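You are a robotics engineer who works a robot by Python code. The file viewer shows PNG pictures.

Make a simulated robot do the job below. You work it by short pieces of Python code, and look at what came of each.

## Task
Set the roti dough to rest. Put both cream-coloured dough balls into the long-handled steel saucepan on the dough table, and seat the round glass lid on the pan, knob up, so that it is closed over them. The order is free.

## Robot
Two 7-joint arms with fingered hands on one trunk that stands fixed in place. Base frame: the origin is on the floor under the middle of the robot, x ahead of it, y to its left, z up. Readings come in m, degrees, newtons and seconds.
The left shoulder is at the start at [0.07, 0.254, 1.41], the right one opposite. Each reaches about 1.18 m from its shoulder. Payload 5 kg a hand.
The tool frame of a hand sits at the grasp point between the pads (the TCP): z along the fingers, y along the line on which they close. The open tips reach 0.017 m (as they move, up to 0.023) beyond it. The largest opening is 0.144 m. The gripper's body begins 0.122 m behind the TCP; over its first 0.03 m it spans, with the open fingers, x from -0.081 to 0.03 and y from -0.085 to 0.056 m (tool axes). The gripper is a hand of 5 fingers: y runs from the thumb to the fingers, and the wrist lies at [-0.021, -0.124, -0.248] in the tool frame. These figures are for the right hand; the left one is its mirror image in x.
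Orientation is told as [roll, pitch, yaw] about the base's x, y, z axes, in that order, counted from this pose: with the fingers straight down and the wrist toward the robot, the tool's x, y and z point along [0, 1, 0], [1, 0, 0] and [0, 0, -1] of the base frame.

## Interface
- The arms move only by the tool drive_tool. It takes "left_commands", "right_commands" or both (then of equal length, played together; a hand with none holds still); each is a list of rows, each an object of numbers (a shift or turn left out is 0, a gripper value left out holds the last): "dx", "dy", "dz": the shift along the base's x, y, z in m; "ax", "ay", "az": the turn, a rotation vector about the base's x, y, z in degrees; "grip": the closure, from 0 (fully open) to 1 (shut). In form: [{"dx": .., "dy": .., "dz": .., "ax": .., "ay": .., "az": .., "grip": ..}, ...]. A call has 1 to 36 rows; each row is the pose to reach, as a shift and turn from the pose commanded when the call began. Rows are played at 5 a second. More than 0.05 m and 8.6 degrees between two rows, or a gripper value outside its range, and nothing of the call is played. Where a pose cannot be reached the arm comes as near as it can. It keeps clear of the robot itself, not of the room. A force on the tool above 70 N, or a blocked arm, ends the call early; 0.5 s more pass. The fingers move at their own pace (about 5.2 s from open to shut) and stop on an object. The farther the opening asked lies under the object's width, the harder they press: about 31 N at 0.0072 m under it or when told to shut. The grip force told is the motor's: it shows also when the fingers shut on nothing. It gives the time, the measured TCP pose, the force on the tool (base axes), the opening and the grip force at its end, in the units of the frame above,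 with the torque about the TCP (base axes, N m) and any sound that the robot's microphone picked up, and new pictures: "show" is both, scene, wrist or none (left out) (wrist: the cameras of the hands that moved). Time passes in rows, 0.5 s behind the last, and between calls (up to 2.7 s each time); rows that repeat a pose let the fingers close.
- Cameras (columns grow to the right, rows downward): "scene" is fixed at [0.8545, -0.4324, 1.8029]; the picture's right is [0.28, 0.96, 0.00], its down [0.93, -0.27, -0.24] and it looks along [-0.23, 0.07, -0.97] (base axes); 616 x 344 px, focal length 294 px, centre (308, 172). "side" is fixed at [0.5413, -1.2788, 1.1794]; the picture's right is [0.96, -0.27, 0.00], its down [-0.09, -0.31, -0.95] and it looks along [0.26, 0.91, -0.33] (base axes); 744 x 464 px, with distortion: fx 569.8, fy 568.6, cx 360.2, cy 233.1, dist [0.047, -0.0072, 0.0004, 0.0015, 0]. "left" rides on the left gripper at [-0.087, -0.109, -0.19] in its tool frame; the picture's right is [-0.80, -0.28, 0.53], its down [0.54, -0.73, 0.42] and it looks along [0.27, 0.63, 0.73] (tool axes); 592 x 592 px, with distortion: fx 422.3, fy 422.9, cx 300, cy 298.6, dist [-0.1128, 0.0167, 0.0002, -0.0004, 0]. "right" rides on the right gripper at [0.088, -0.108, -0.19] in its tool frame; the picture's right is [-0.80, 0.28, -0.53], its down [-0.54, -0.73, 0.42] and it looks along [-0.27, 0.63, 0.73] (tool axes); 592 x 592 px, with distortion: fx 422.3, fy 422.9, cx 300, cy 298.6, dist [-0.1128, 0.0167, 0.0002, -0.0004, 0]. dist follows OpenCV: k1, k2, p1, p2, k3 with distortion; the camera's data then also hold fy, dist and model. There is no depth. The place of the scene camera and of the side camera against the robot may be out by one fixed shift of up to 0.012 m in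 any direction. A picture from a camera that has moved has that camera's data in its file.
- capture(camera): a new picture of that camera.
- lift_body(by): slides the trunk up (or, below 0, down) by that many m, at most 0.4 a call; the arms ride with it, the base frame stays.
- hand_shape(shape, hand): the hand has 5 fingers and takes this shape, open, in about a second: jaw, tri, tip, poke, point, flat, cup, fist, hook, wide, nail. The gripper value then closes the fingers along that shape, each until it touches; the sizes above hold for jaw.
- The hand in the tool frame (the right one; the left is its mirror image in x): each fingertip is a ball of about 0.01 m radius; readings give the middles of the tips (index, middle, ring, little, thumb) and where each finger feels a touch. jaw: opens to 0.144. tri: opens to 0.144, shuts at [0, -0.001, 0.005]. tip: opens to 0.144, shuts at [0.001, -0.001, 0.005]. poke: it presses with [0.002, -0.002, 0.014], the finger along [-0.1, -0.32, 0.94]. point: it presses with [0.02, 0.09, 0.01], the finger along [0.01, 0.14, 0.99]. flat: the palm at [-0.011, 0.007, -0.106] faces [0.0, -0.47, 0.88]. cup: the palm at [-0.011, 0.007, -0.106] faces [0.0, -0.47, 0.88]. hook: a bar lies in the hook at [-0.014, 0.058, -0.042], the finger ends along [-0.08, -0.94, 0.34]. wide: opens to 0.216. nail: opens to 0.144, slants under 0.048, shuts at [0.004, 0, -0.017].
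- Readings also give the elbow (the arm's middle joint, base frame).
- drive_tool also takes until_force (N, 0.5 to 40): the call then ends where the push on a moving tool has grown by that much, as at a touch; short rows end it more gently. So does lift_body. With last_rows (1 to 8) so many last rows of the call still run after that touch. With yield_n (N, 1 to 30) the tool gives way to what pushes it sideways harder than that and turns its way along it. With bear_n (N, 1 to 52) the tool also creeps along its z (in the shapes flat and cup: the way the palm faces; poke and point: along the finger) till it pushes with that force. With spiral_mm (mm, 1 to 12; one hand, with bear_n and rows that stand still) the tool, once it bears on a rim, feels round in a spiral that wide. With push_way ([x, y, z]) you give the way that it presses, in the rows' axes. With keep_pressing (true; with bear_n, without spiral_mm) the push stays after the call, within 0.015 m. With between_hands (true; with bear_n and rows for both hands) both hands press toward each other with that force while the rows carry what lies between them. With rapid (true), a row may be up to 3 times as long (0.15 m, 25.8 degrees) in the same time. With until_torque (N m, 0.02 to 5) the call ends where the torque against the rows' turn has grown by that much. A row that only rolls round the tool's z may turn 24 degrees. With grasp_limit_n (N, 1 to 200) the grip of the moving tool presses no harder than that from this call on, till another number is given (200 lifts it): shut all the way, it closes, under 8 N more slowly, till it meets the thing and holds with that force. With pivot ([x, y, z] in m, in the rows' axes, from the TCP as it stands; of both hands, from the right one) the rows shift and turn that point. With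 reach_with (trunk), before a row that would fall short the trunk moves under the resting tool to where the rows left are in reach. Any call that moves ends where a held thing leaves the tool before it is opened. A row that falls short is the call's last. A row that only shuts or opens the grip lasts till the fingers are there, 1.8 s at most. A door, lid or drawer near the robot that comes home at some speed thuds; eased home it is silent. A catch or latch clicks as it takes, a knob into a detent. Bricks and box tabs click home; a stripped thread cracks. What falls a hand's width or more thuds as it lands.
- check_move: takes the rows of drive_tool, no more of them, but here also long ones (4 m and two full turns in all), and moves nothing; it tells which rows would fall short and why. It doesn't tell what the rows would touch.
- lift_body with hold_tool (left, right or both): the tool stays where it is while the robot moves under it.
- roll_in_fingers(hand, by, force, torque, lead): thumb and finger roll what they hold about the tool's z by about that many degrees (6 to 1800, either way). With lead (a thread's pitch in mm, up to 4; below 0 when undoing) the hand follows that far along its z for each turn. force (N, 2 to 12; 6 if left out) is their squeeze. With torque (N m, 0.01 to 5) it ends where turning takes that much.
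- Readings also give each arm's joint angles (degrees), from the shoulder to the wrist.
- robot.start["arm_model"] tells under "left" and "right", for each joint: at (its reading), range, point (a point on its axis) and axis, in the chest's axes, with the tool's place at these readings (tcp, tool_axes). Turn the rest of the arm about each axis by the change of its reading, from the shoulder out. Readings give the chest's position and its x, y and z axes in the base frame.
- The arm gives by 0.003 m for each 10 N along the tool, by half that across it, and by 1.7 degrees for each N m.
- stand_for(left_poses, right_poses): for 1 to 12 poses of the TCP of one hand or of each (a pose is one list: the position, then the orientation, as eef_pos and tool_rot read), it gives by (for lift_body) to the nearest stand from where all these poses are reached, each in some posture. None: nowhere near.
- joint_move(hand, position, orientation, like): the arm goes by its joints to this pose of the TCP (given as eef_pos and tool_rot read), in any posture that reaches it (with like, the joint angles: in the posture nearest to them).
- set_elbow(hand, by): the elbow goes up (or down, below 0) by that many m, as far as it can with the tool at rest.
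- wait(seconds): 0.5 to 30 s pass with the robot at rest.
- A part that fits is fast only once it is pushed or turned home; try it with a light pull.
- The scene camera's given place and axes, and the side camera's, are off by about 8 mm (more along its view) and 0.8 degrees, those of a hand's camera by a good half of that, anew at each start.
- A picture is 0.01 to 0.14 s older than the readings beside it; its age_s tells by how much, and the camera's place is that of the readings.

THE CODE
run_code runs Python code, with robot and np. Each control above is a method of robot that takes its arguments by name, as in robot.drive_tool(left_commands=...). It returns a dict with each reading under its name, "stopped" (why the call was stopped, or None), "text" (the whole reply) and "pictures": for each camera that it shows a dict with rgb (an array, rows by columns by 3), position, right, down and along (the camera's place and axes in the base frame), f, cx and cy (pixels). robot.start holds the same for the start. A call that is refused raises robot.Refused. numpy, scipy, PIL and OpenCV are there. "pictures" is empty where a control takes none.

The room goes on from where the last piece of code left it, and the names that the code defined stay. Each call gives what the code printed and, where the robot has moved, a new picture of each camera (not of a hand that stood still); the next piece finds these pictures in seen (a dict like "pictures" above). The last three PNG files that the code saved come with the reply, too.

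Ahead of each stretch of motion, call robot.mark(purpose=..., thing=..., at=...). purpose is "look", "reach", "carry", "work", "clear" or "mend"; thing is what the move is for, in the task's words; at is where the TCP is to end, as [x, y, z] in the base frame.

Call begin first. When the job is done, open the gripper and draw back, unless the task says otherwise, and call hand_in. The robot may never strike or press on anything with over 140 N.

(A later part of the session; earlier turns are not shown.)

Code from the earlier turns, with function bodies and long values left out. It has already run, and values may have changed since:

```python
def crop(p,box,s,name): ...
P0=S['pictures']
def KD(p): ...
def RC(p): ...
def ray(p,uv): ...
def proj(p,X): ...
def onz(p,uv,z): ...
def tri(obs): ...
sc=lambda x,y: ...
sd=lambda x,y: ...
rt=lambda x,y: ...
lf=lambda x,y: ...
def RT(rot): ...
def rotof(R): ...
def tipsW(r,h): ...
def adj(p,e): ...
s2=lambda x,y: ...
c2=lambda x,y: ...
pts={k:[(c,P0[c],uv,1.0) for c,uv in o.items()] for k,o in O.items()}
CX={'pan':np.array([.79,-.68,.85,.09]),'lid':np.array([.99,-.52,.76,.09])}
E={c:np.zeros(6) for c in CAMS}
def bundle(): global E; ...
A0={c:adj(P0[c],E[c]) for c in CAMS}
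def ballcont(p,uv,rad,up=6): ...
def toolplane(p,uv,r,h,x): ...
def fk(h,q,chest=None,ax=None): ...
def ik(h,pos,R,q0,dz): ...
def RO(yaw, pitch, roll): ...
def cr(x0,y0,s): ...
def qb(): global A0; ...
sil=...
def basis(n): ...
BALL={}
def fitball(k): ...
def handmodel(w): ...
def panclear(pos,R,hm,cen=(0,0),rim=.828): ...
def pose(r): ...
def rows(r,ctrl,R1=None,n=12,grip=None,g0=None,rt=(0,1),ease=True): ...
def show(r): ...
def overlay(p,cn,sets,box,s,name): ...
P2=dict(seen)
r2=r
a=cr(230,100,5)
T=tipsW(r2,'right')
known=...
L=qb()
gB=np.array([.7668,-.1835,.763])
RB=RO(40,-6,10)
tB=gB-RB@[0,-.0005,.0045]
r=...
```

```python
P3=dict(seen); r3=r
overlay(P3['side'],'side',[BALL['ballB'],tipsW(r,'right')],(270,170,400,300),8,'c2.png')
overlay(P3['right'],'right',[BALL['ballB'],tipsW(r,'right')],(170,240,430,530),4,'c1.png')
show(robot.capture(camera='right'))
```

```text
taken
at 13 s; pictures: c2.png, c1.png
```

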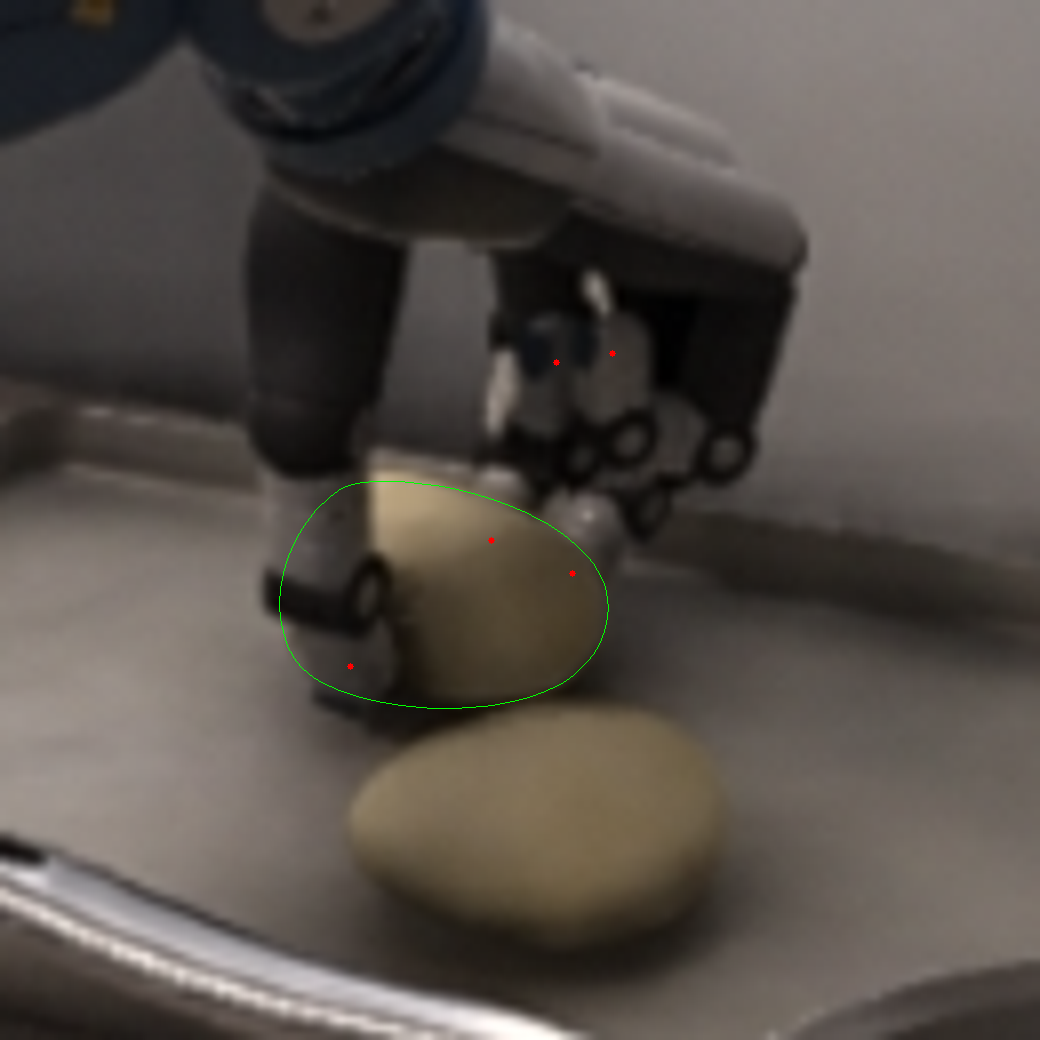

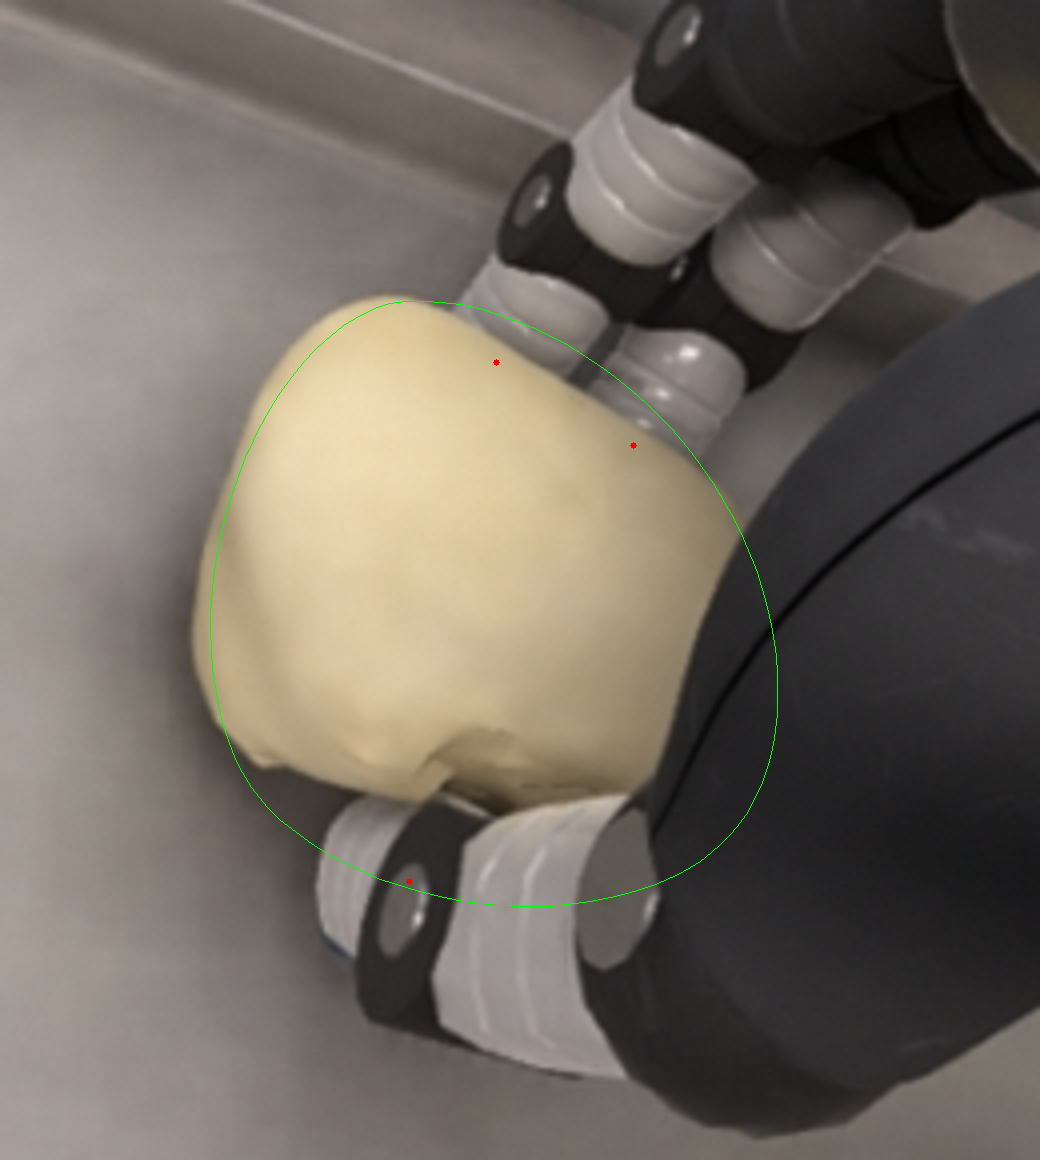

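```python
PC=CX['pan'][:2].copy(); u1=np.array([np.cos(np.radians(82)),np.sin(np.radians(82))])
RP1=RO(-10,-9,10); g1=np.r_[PC+.035*u1,.768]; t1=g1-RP1@[0,0,.0045]
robot.mark(purpose='carry',thing='first dough ball',at=t1.tolist())
p,_=pose(r)
r=robot.drive_tool(right_commands=rows(r,[p+[0,0,.04],p+[0,-.012,.075]],n=8)); show(r)
ps=robot.capture(camera='side')['pictures']['side'];overlay(ps,'side',[tipsW(r,'right')],(270,150,400,300),7,'c2.png')
```

```text
max step 0.0141 0.0
clock: 15.1
right_eef_pos: [0.7675, -0.1973, 0.8439]
right_tool_rot: [10.4, -6.2, 39.3]
right_wrist_force: [-0.1, 0.7, -2.0]
right_moment: [0.0, -0.03, -0.01]
right_width: 0.0555
right_grip_force: 0.4
right_shape: tri
right_fingertips: [[0.012, 0.0361, 0.0054], [-0.0123, 0.0372, 0.006], [-0.035, -0.0098, -0.0798], [-0.0502, -0.0111, -0.0901], [-0.0015, -0.0419, 0.0047]]
right_joint angles: [33.2, 38.0, -33.2, 94.4, 65.5, -61.7, -9.5]
right_elbow: [0.3023, -0.5272, 0.9962]
right joints allow a turn about the tool's z of: [170.0, -160.0]
trunk travel left (down, up): [-0.398, 0.542]
chest position: [0.0068, -0.0025, 1.3006]
at 15 s; pictures: scene, right, side, c2.png
```

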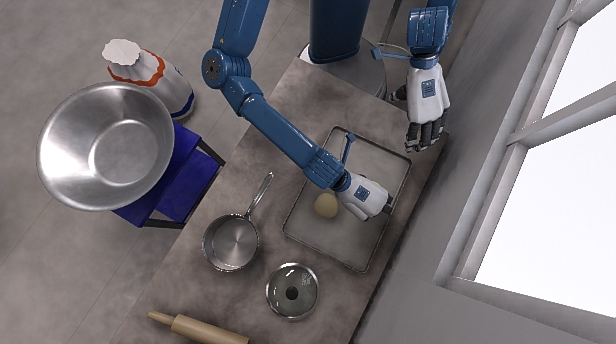

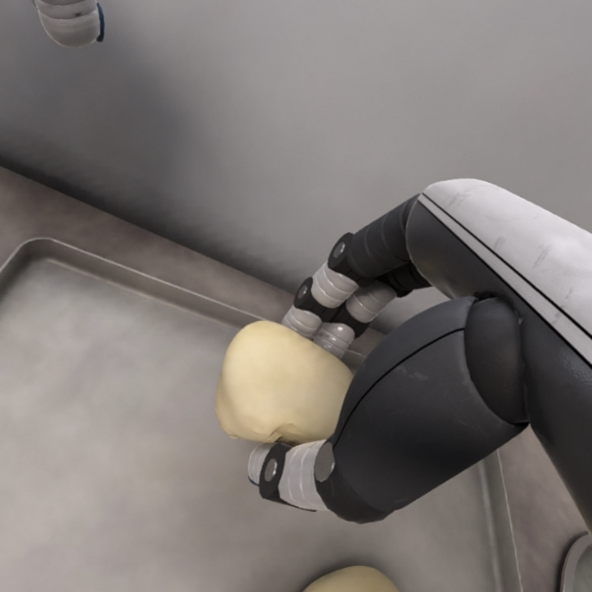

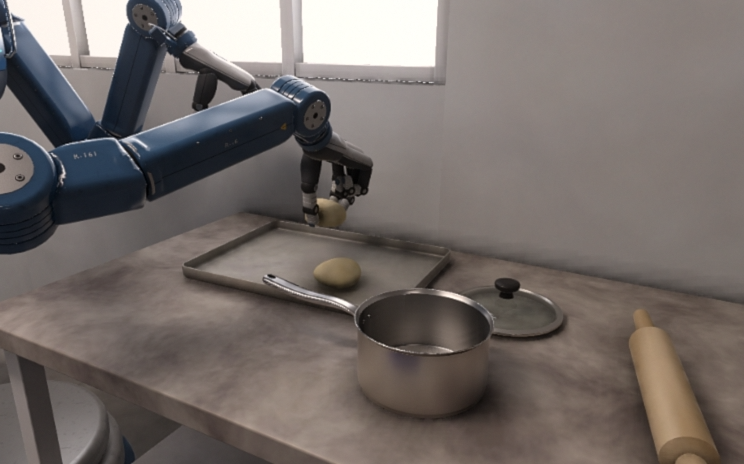

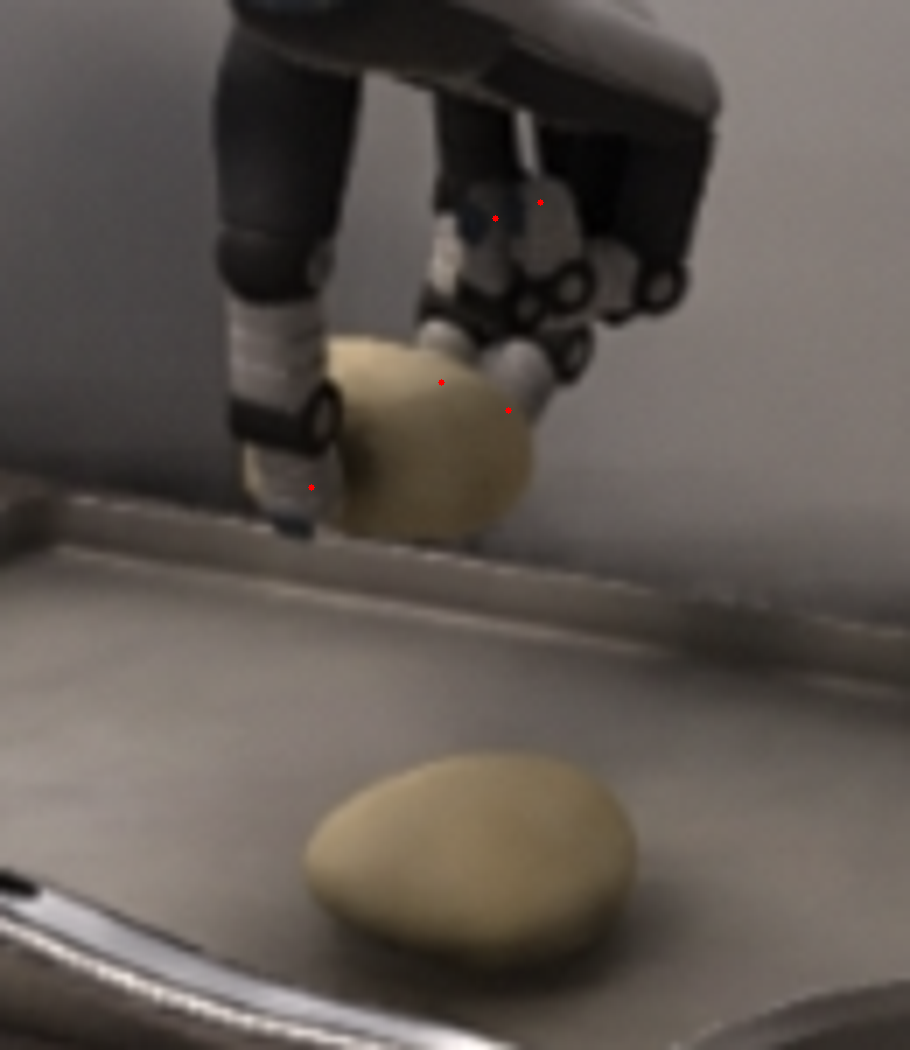

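```python
ab=t1+[0,0,.10]
rw=rows(r,[[.77,-.30,.93],[.795,-.60,.95],ab],RP1,n=20,grip=.625)
r=robot.drive_tool(right_commands=rw); show(r); print(ab)
def circle(c,n=120): t=np.linspace(0,2*np.pi,n); return np.c_[c[0]+c[3]*np.cos(t),c[1]+c[3]*np.sin(t),c[2]+0*t]
cap=lambda c:robot.capture(camera=c)['pictures'][c]
overlay(cap('side'),'side',[tipsW(r,'right'),circle(CX['pan'])],(310,160,540,390),5,'c2.png')
overlay(cap('right'),'right',[tipsW(r,'right'),circle(CX['pan'])],(100,200,500,592),3,'c1.png')
```

```text
max step 0.0418 3.8
clock: 19.4
right_eef_pos: [0.7984, -0.6288, 0.8705]
right_tool_rot: [10.2, -8.9, -11.6]
right_wrist_force: [0.6, 0.2, -1.4]
right_moment: [-0.01, 0.02, -0.01]
right_width: 0.0514
right_grip_force: 0.3
right_shape: tri
right_fingertips: [[0.0119, 0.0348, 0.006], [-0.0125, 0.0347, 0.0062], [-0.0351, -0.0103, -0.0809], [-0.0525, -0.0117, -0.0902], [-0.0001, -0.0408, 0.0056]]
right_joint angles: [19.7, 56.7, -12.1, 84.3, 55.4, -49.4, 16.8]
right_elbow: [0.1924, -0.6398, 1.0641]
right joints allow a turn about the tool's z of: [160.0, -100.0]
trunk travel left (down, up): [-0.398, 0.542]
chest position: [0.0056, -0.0038, 1.3]
[ 0.7975 -0.6296  0.8724]
at 19 s; pictures: scene, right, side, c2.png, c1.png
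```

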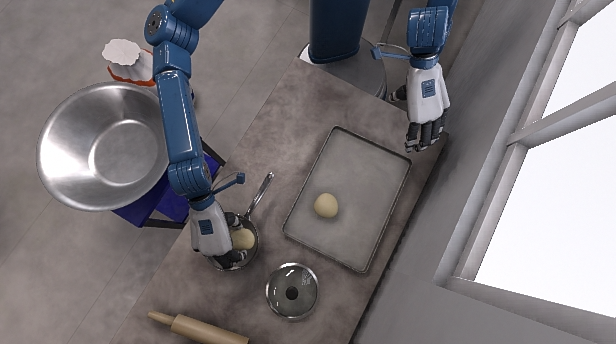

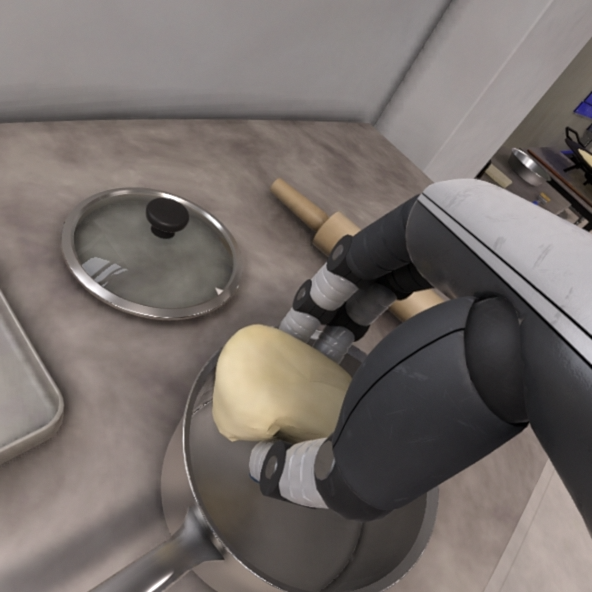

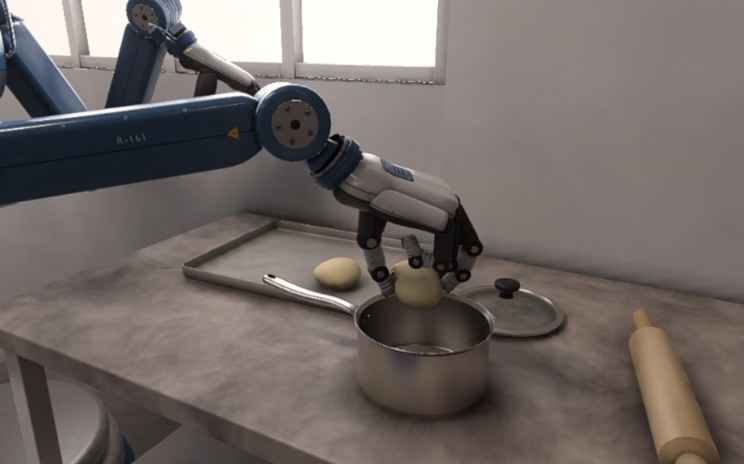

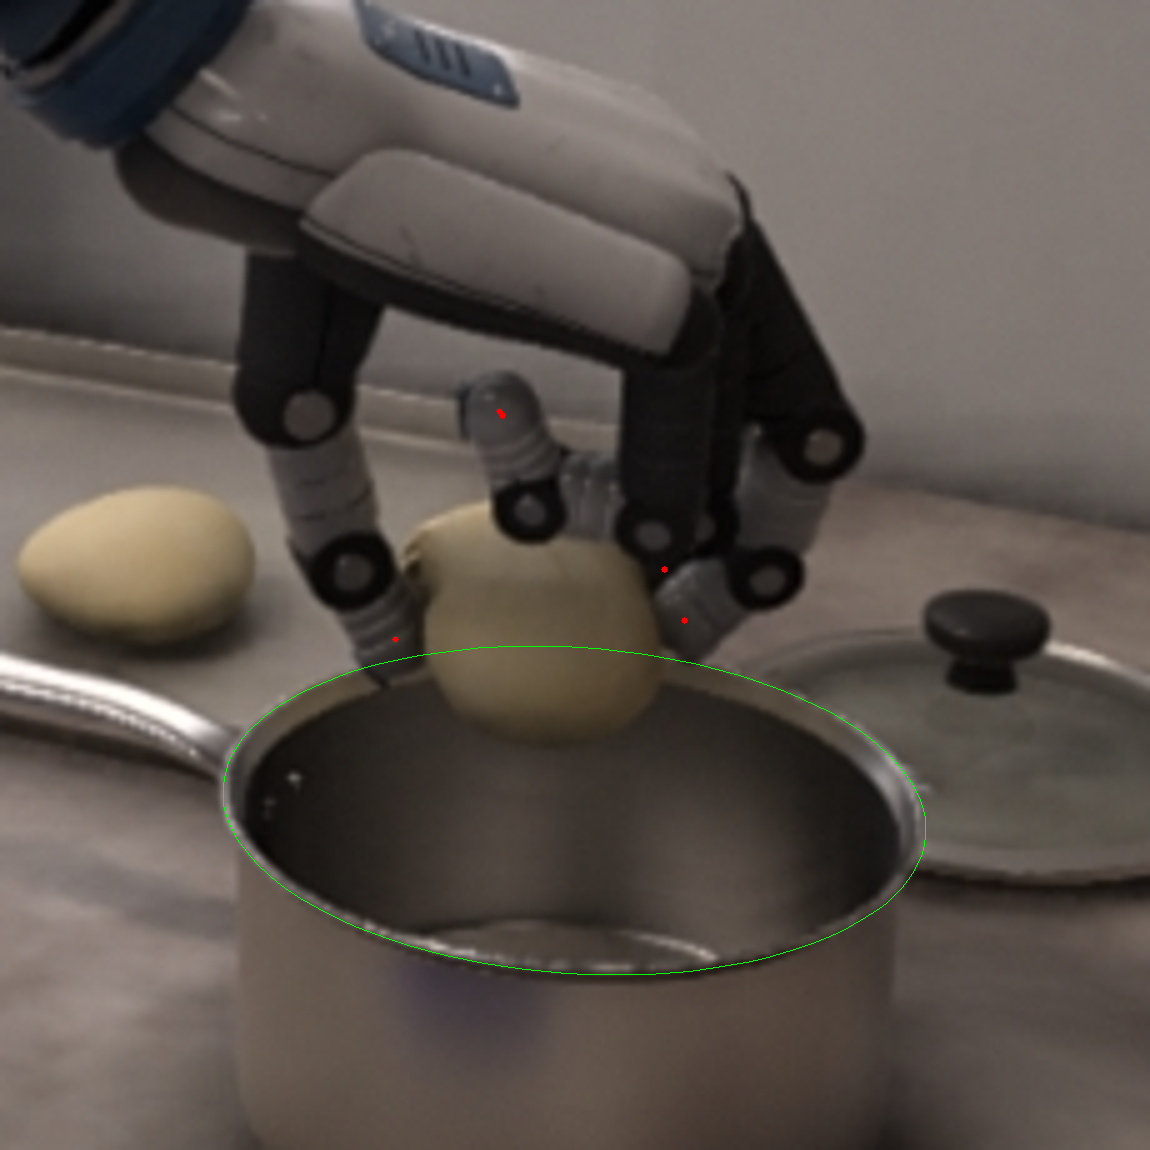

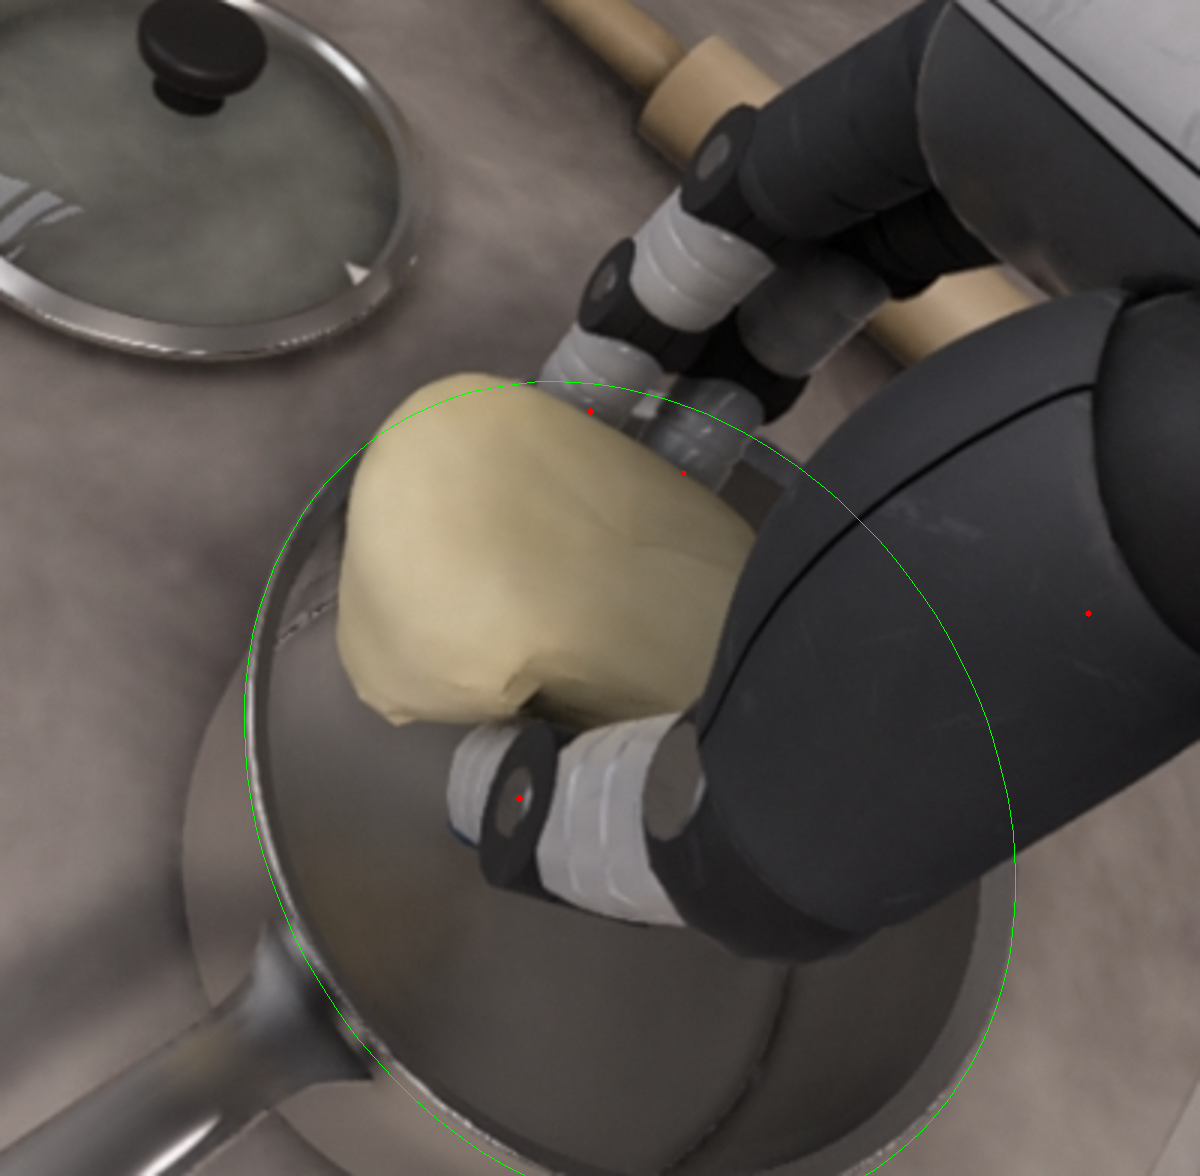

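```python
P4=dict(seen); r4=r; a=cr(310,160,5)
for n,uv,x in[('mid PIP',(821,445),-.025),('mid DIP',(767,578),-.023),('th MP',(310,415),-.013),('th MP out',(234,395),0),('th IP',(351,571),-.011),('th IP out',(292,555),0),('mid out',(865,440),-.018)]:
    print(n,toolplane(A0['side'],a(*uv),r4,'right',x))
a=cr(100,200,3); pr=adj(P4['right'],E['right']); p,R=pose(r4)
for uv in[(338,625),(350,500),(380,430),(360,700)]:
    for z in(.862,.875):
        X=onz(pr,a(*uv),z);print(uv,z,(X-p)@R,np.linalg.norm(X[:2]-PC))
for n,uv,x in[('idx PIP',(712,157),.025),('idx DIP',(603,284),.023),('th MP',(675,783),.016),('th IP',(514,802),.012)]:
    print(n,toolplane(pr,a(*uv),r4,'right',x))
crop(P4['scene'],(180,190,290,290),10,'c1.png'); crop(P4['right'],(40,170,260,340),6,'c2.png')
```

```text
mid PIP [-0.025   0.0699 -0.0494]
mid DIP [-0.023   0.0549 -0.0105]
th MP [-0.013  -0.0549 -0.0755]
th MP out [ 0.     -0.0727 -0.0772]
th IP [-0.011  -0.0503 -0.0259]
th IP out [ 0.     -0.0645 -0.0265]
mid out [-0.018   0.0829 -0.0441]
(338, 625) 0.862 [ 0.0394 -0.027   0.0115] 0.08096661349431863
(338, 625) 0.875 [ 0.0429 -0.0324 -0.0021] 0.08479468418987825
(350, 500) 0.862 [ 0.0458 -0.0034  0.0164] 0.08320271773129435
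(350, 500) 0.875 [ 0.0489 -0.0103  0.0025] 0.08469946970515907
(380, 430) 0.862 [0.0459 0.0138 0.0192] 0.08469756572648714
(380, 430) 0.875 [0.049  0.0057 0.0051] 0.08422929100286446
(360, 700) 0.862 [ 0.0315 -0.0377  0.0084] 0.0780475682973603
(360, 700) 0.875 [ 0.0356 -0.0423 -0.005 ] 0.08294345416806045
idx PIP [ 0.025   0.0662 -0.0398]
idx DIP [ 0.023   0.0559 -0.0042]
th MP [ 0.016  -0.0556 -0.0676]
th IP [ 0.012  -0.0499 -0.0191]
at 19 s; pictures: c1.png, c2.png
```

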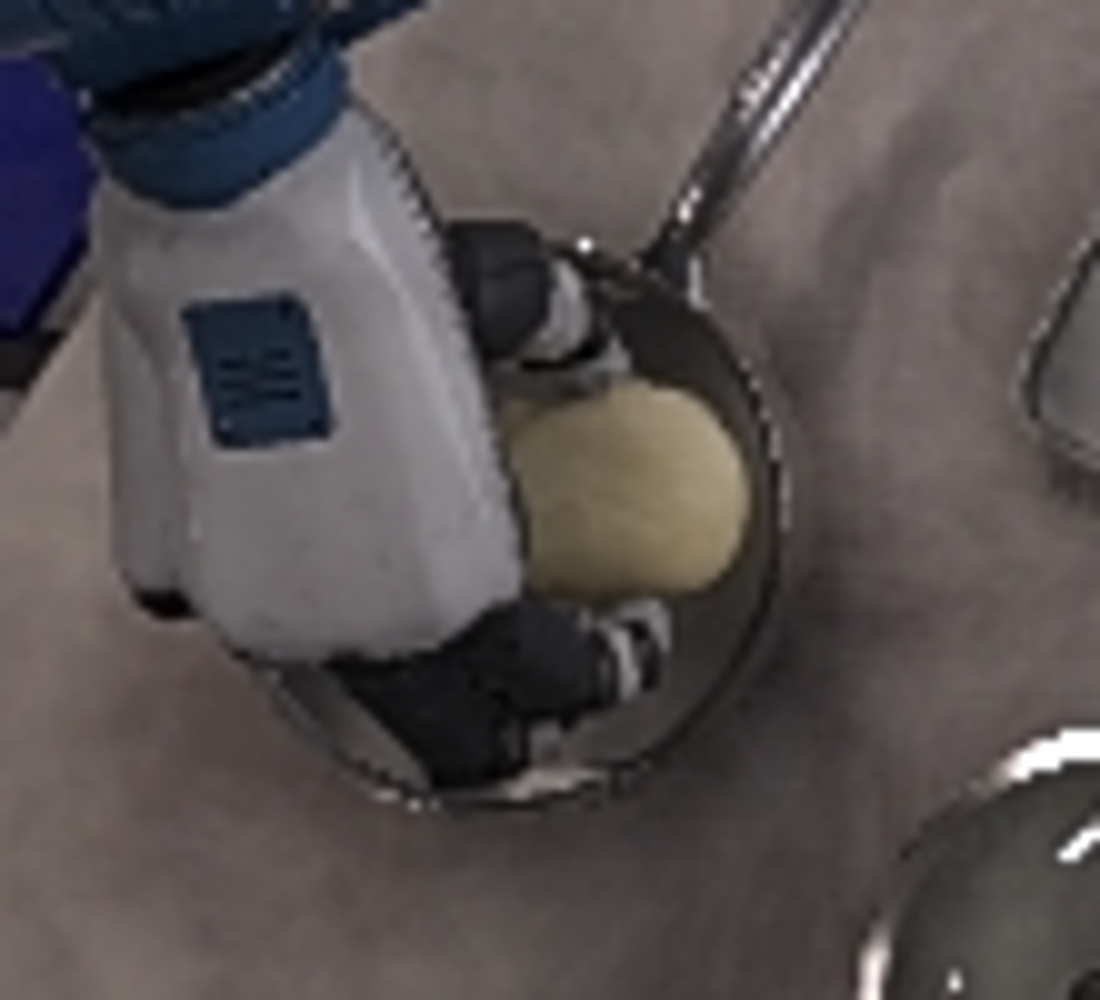

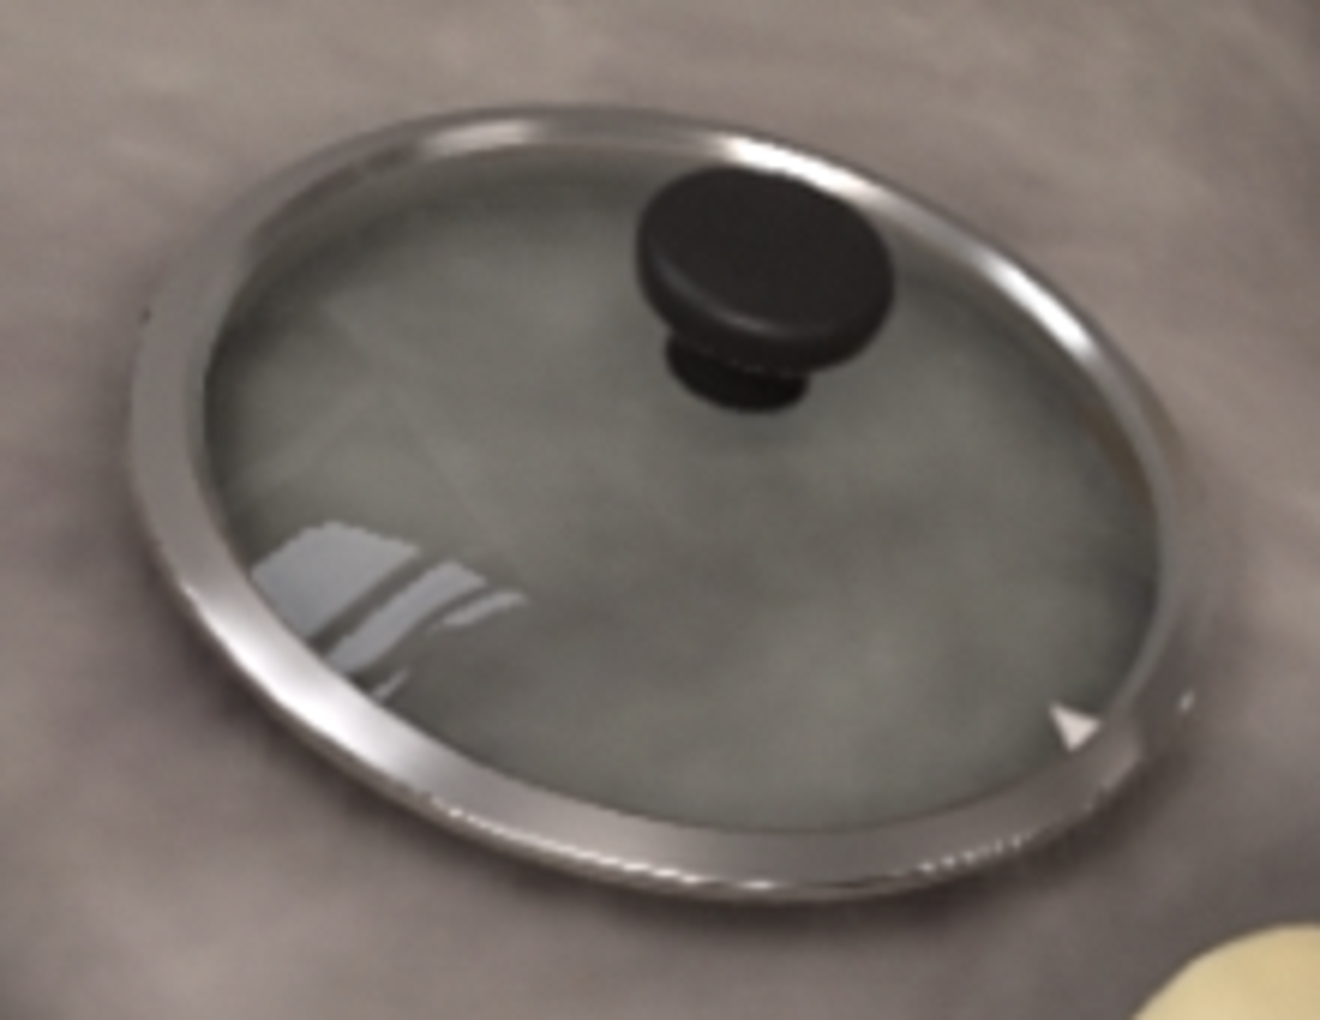

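```python
def handmodel(w):
    s=(w-.052)/(.1434-.052); L=lambda a,b:np.array(a)*(1-s)+np.array(b)*s; bul=np.array([0,.004*4*s*(1-s),0])
    ch={'mid':[([-.016,.045,-.111],.014),(L([-.014,.070,-.049],[-.014,.089,-.058])+bul,.0135),(L([-.012,.055,-.0105],[-.012,.091,-.017]),.012),(L([-.012,.036,.006],[-.0116,.0818,.0066]),.0105)],
    'idx':[([.016,.03,-.108],.014),(L([.013,.059,-.045],[.013,.063,-.053])+bul,.0135),(L([.012,.051,-.009],[.012,.072,-.017]),.012),(L([.012,.036,.006],[.0112,.0805,.0053]),.0105)],
    'th':[([0,-.04,-.13],.022),(L([0,-.055,-.0755],[0,-.0575,-.0746]),.018),(L([0,-.05,-.026],[0,-.0735,-.028]),.014),(L([0,-.038,.005],[0,-.0833,.0027]),.0125)],
    'ring':[([-.04,.035,-.112],.013),([-.038,.0325,-.0494],.013),([-.036,-.0063,-.0558],.012),([-.0354,-.0108,-.0782],.01)],
    'lit':[([-.06,.0276,-.116],.013),([-.057,.0177,-.0626],.012),([-.053,-.0087,-.0672],.011),([-.0506,-.0124,-.0862],.01)],
    'palm':[([-.066,.014,-.122],.016),([-.066,-.045,-.155],.016)]}
    X=[];Rr=[];N=[]
    for k,c in ch.items():
        for i in range(len(c)-1):
            for t in np.linspace(0,1,6): X.append(np.array(c[i][0])*(1-t)+np.array(c[i+1][0])*t);Rr.append(c[i][1]*(1-t)+c[i+1][1]*t);N.append(k)
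    return np.array(X),np.array(Rr),np.array(N)
def clr(t,R,w):
    hm=handmodel(w);d=panclear(t,R,hm,PC,.831);return {k:round(float(d[hm[2]==k].min()),4) for k in('th','idx','mid','ring','lit')}
for an in(78,82,86,90):
    t=np.r_[PC+.031*np.array([np.cos(np.radians(an)),np.sin(np.radians(an))]),.777]
    for w in(.052,.07,.08): print(an,t,w,clr(t,RP1,w))
```

```text
78 [ 0.7999 -0.6333  0.777 ] 0.052 {'th': 0.0009, 'idx': 0.0069, 'mid': 0.0077, 'ring': 0.04, 'lit': 0.0331}
78 [ 0.7999 -0.6333  0.777 ] 0.07 {'th': -0.0004, 'idx': 0.0042, 'mid': 0.0024, 'ring': 0.04, 'lit': 0.0331}
78 [ 0.7999 -0.6333  0.777 ] 0.08 {'th': -0.0011, 'idx': 0.0026, 'mid': -0.0005, 'ring': 0.04, 'lit': 0.0331}
82 [ 0.7978 -0.6329  0.777 ] 0.052 {'th': -0.0012, 'idx': 0.0087, 'mid': 0.0098, 'ring': 0.0419, 'lit': 0.0335}
82 [ 0.7978 -0.6329  0.777 ] 0.07 {'th': -0.0025, 'idx': 0.0059, 'mid': 0.0045, 'ring': 0.0419, 'lit': 0.0335}
82 [ 0.7978 -0.6329  0.777 ] 0.08 {'th': -0.0032, 'idx': 0.0043, 'mid': 0.0016, 'ring': 0.0419, 'lit': 0.0335}
86 [ 0.7956 -0.6327  0.777 ] 0.052 {'th': -0.0032, 'idx': 0.0104, 'mid': 0.012, 'ring': 0.0435, 'lit': 0.0328}
86 [ 0.7956 -0.6327  0.777 ] 0.07 {'th': -0.0045, 'idx': 0.0077, 'mid': 0.0066, 'ring': 0.0435, 'lit': 0.0328}
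86 [ 0.7956 -0.6327  0.777 ] 0.08 {'th': -0.0052, 'idx': 0.0062, 'mid': 0.0038, 'ring': 0.0435, 'lit': 0.0328}
90 [ 0.7935 -0.6326  0.777 ] 0.052 {'th': -0.0051, 'idx': 0.0122, 'mid': 0.0141, 'ring': 0.0427, 'lit': 0.0313}
90 [ 0.7935 -0.6326  0.777 ] 0.07 {'th': -0.0064, 'idx': 0.0096, 'mid': 0.0087, 'ring': 0.0427, 'lit': 0.0313}
90 [ 0.7935 -0.6326  0.777 ] 0.08 {'th': -0.0071, 'idx': 0.0081, 'mid': 0.006, 'ring': 0.0427, 'lit': 0.0313}
at 19 s; pictures: none, as the robot has not moved
```

```python
RP1=RO(-10,-7,11); t1=np.r_[PC+.0305*np.array([np.cos(np.radians(80)),np.sin(np.radians(80))]),.773]
print(clr(t1,RP1,.052),clr(t1,RP1,.072))
robot.mark(purpose='carry',thing='first dough ball',at=t1.tolist())
r=robot.drive_tool(right_commands=rows(r,[t1+[0,0,.085],t1+[0,0,.05],t1],RP1,n=14,rt=(0,.4)),until_force=4); show(r)
overlay(cap('side'),'side',[tipsW(r,'right'),circle(CX['pan'])],(310,190,540,420),5,'c2.png')
overlay(cap('scene'),'scene',[circle(CX['pan'])],(180,190,290,290),9,'c1.png')
```

```text
{'th': 0.0012, 'idx': 0.0068, 'mid': 0.0057, 'ring': 0.038, 'lit': 0.03} {'th': -0.0002, 'idx': 0.0041, 'mid': -0.0008, 'ring': 0.038, 'lit': 0.03}
max step 0.0119 0.6
clock: 24.2
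right_eef_pos: [0.7977, -0.6353, 0.7749]
right_tool_rot: [10.9, -6.7, -11.6]
right_wrist_force: [-0.1, -1.0, 1.3]
right_moment: [-0.02, 0.01, 0.0]
right_width: 0.0511
right_grip_force: 0.8
right_shape: tri
right_fingertips: [[0.0119, 0.0348, 0.006], [-0.0125, 0.0347, 0.0062], [-0.0351, -0.0103, -0.0809], [-0.0525, -0.0117, -0.0902], [-0.001, -0.0414, 0.0052]]
right_joint angles: [19.6, 51.7, -14.6, 74.8, 57.0, -43.9, 9.7]
right_elbow: [0.1994, -0.6151, 1.0344]
right joints allow a turn about the tool's z of: [140.0, -70.0]
trunk travel left (down, up): [-0.398, 0.542]
chest position: [0.0054, -0.0034, 1.3]
at 24 s; pictures: scene, right, side, c2.png, c1.png
```

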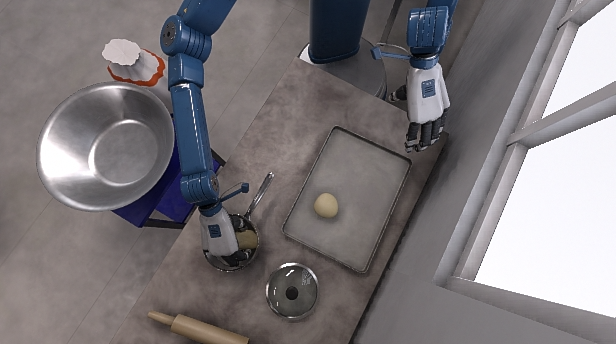

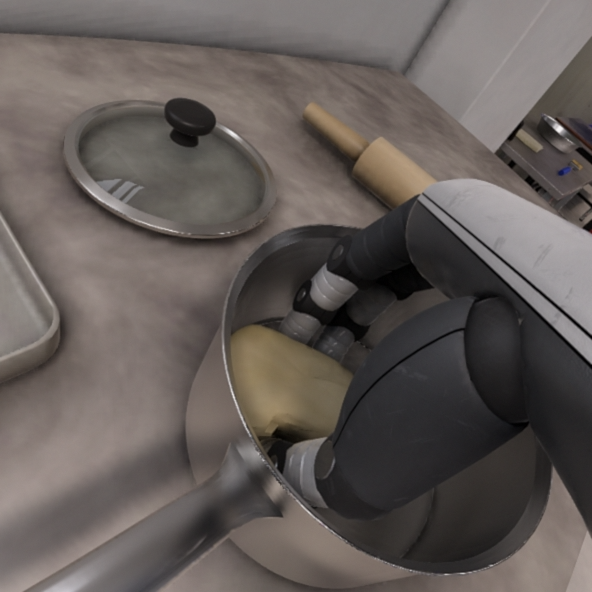

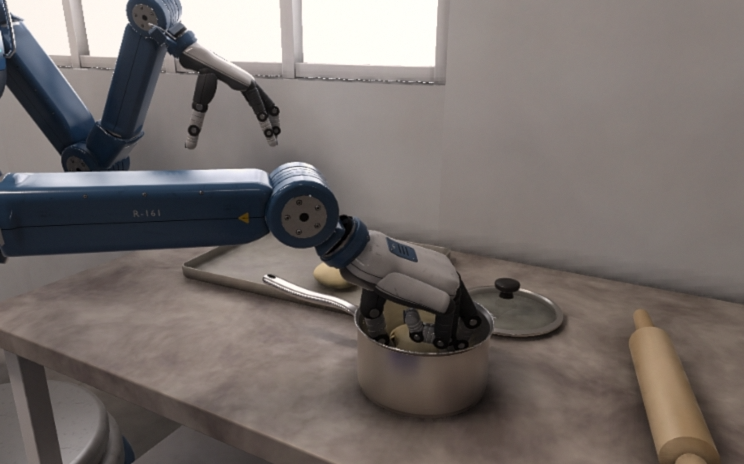

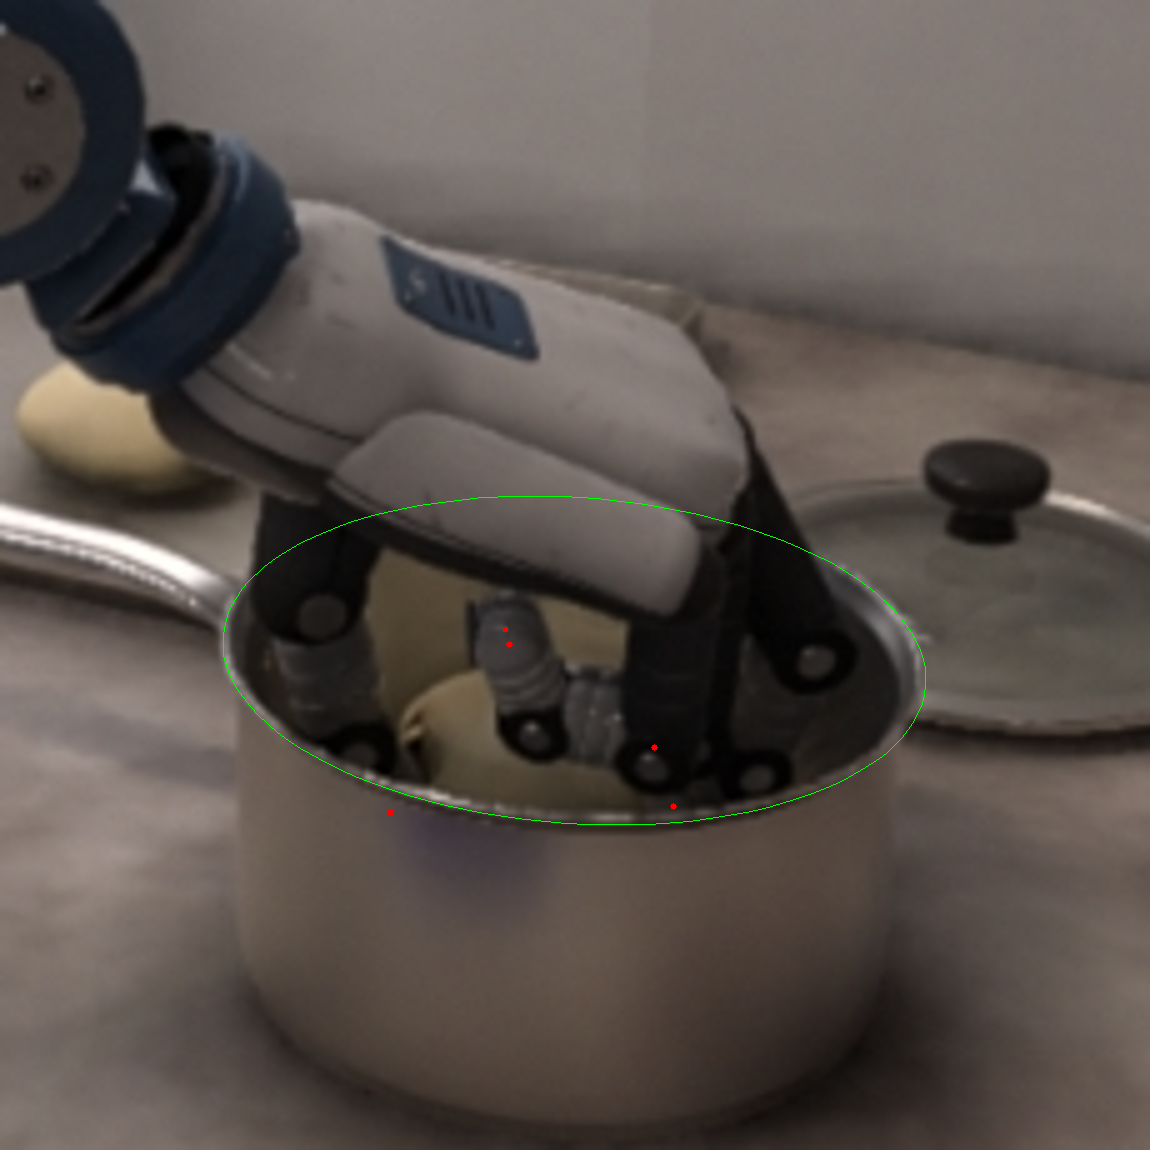

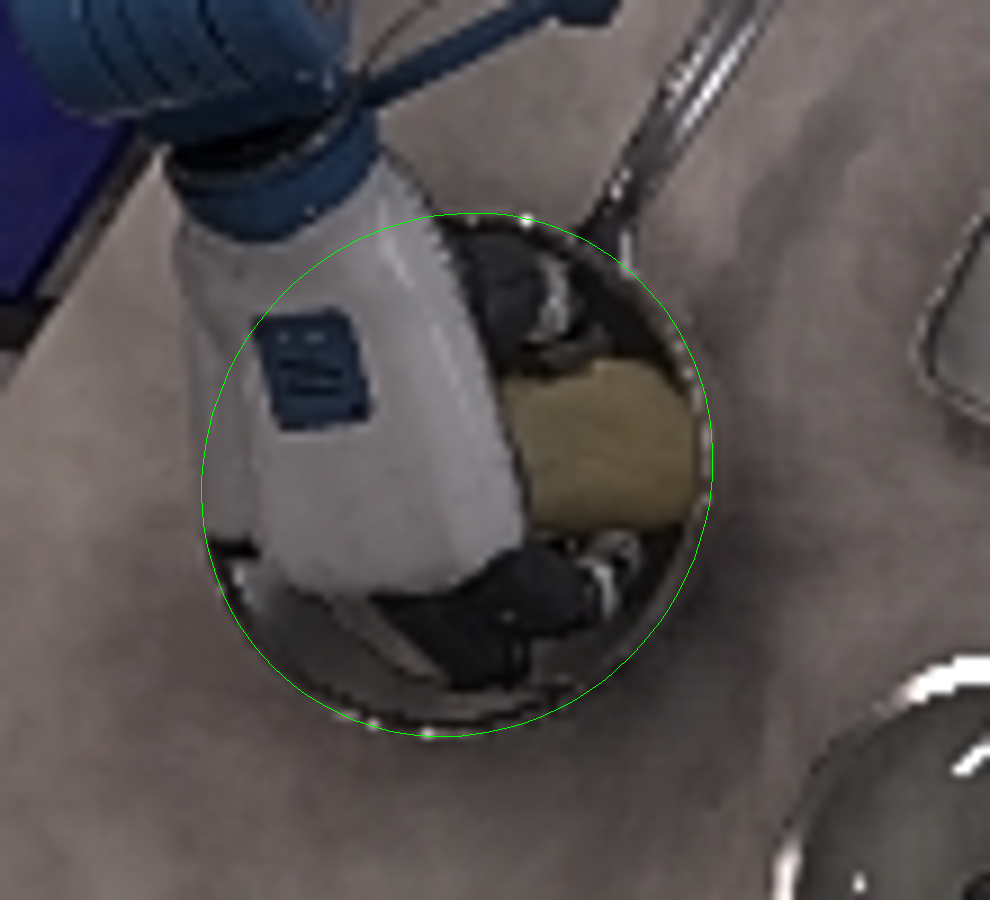

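```python
P5=dict(seen); r5=r; p,_=pose(r)
up=np.r_[PC+.014*u1,.875]
robot.mark(purpose='clear',thing='first dough ball',at=up.tolist())
r=robot.drive_tool(right_commands=rows(r,[p+[.0005,-.003,0]],n=5,grip=.46,g0=.625)); show(r)
overlay(cap('right'),'right',[tipsW(r,'right'),circle(CX['pan'])],(170,200,570,592),3,'c1.png')
```

```text
max step 0.0009 0.0
clock: 28.4
right_eef_pos: [0.7974, -0.6381, 0.773]
right_tool_rot: [10.8, -6.5, -11.4]
right_wrist_force: [0.6, -0.8, -0.7]
right_moment: [0.05, 0.04, 0.08]
right_width: 0.0645
right_grip_force: 3.6
right_shape: tri
right_fingertips: [[0.0118, 0.0418, 0.0063], [-0.0128, 0.04, 0.0044], [-0.0351, -0.0098, -0.0833], [-0.0506, -0.0108, -0.0931], [0.0003, -0.0432, 0.0031]]
right_touch: [-, [-0.0116, 0.0864, -0.0468], -, -, [0.006, -0.0698, -0.0617]]
right_joint angles: [20.0, 51.7, -14.7, 74.2, 57.5, -44.1, 9.0]
right_elbow: [0.2035, -0.6157, 1.032]
right joints allow a turn about the tool's z of: [140.0, -70.0]
trunk travel left (down, up): [-0.398, 0.542]
chest position: [0.0056, -0.0037, 1.3]
at 28 s; pictures: scene, right, side, c1.png
```

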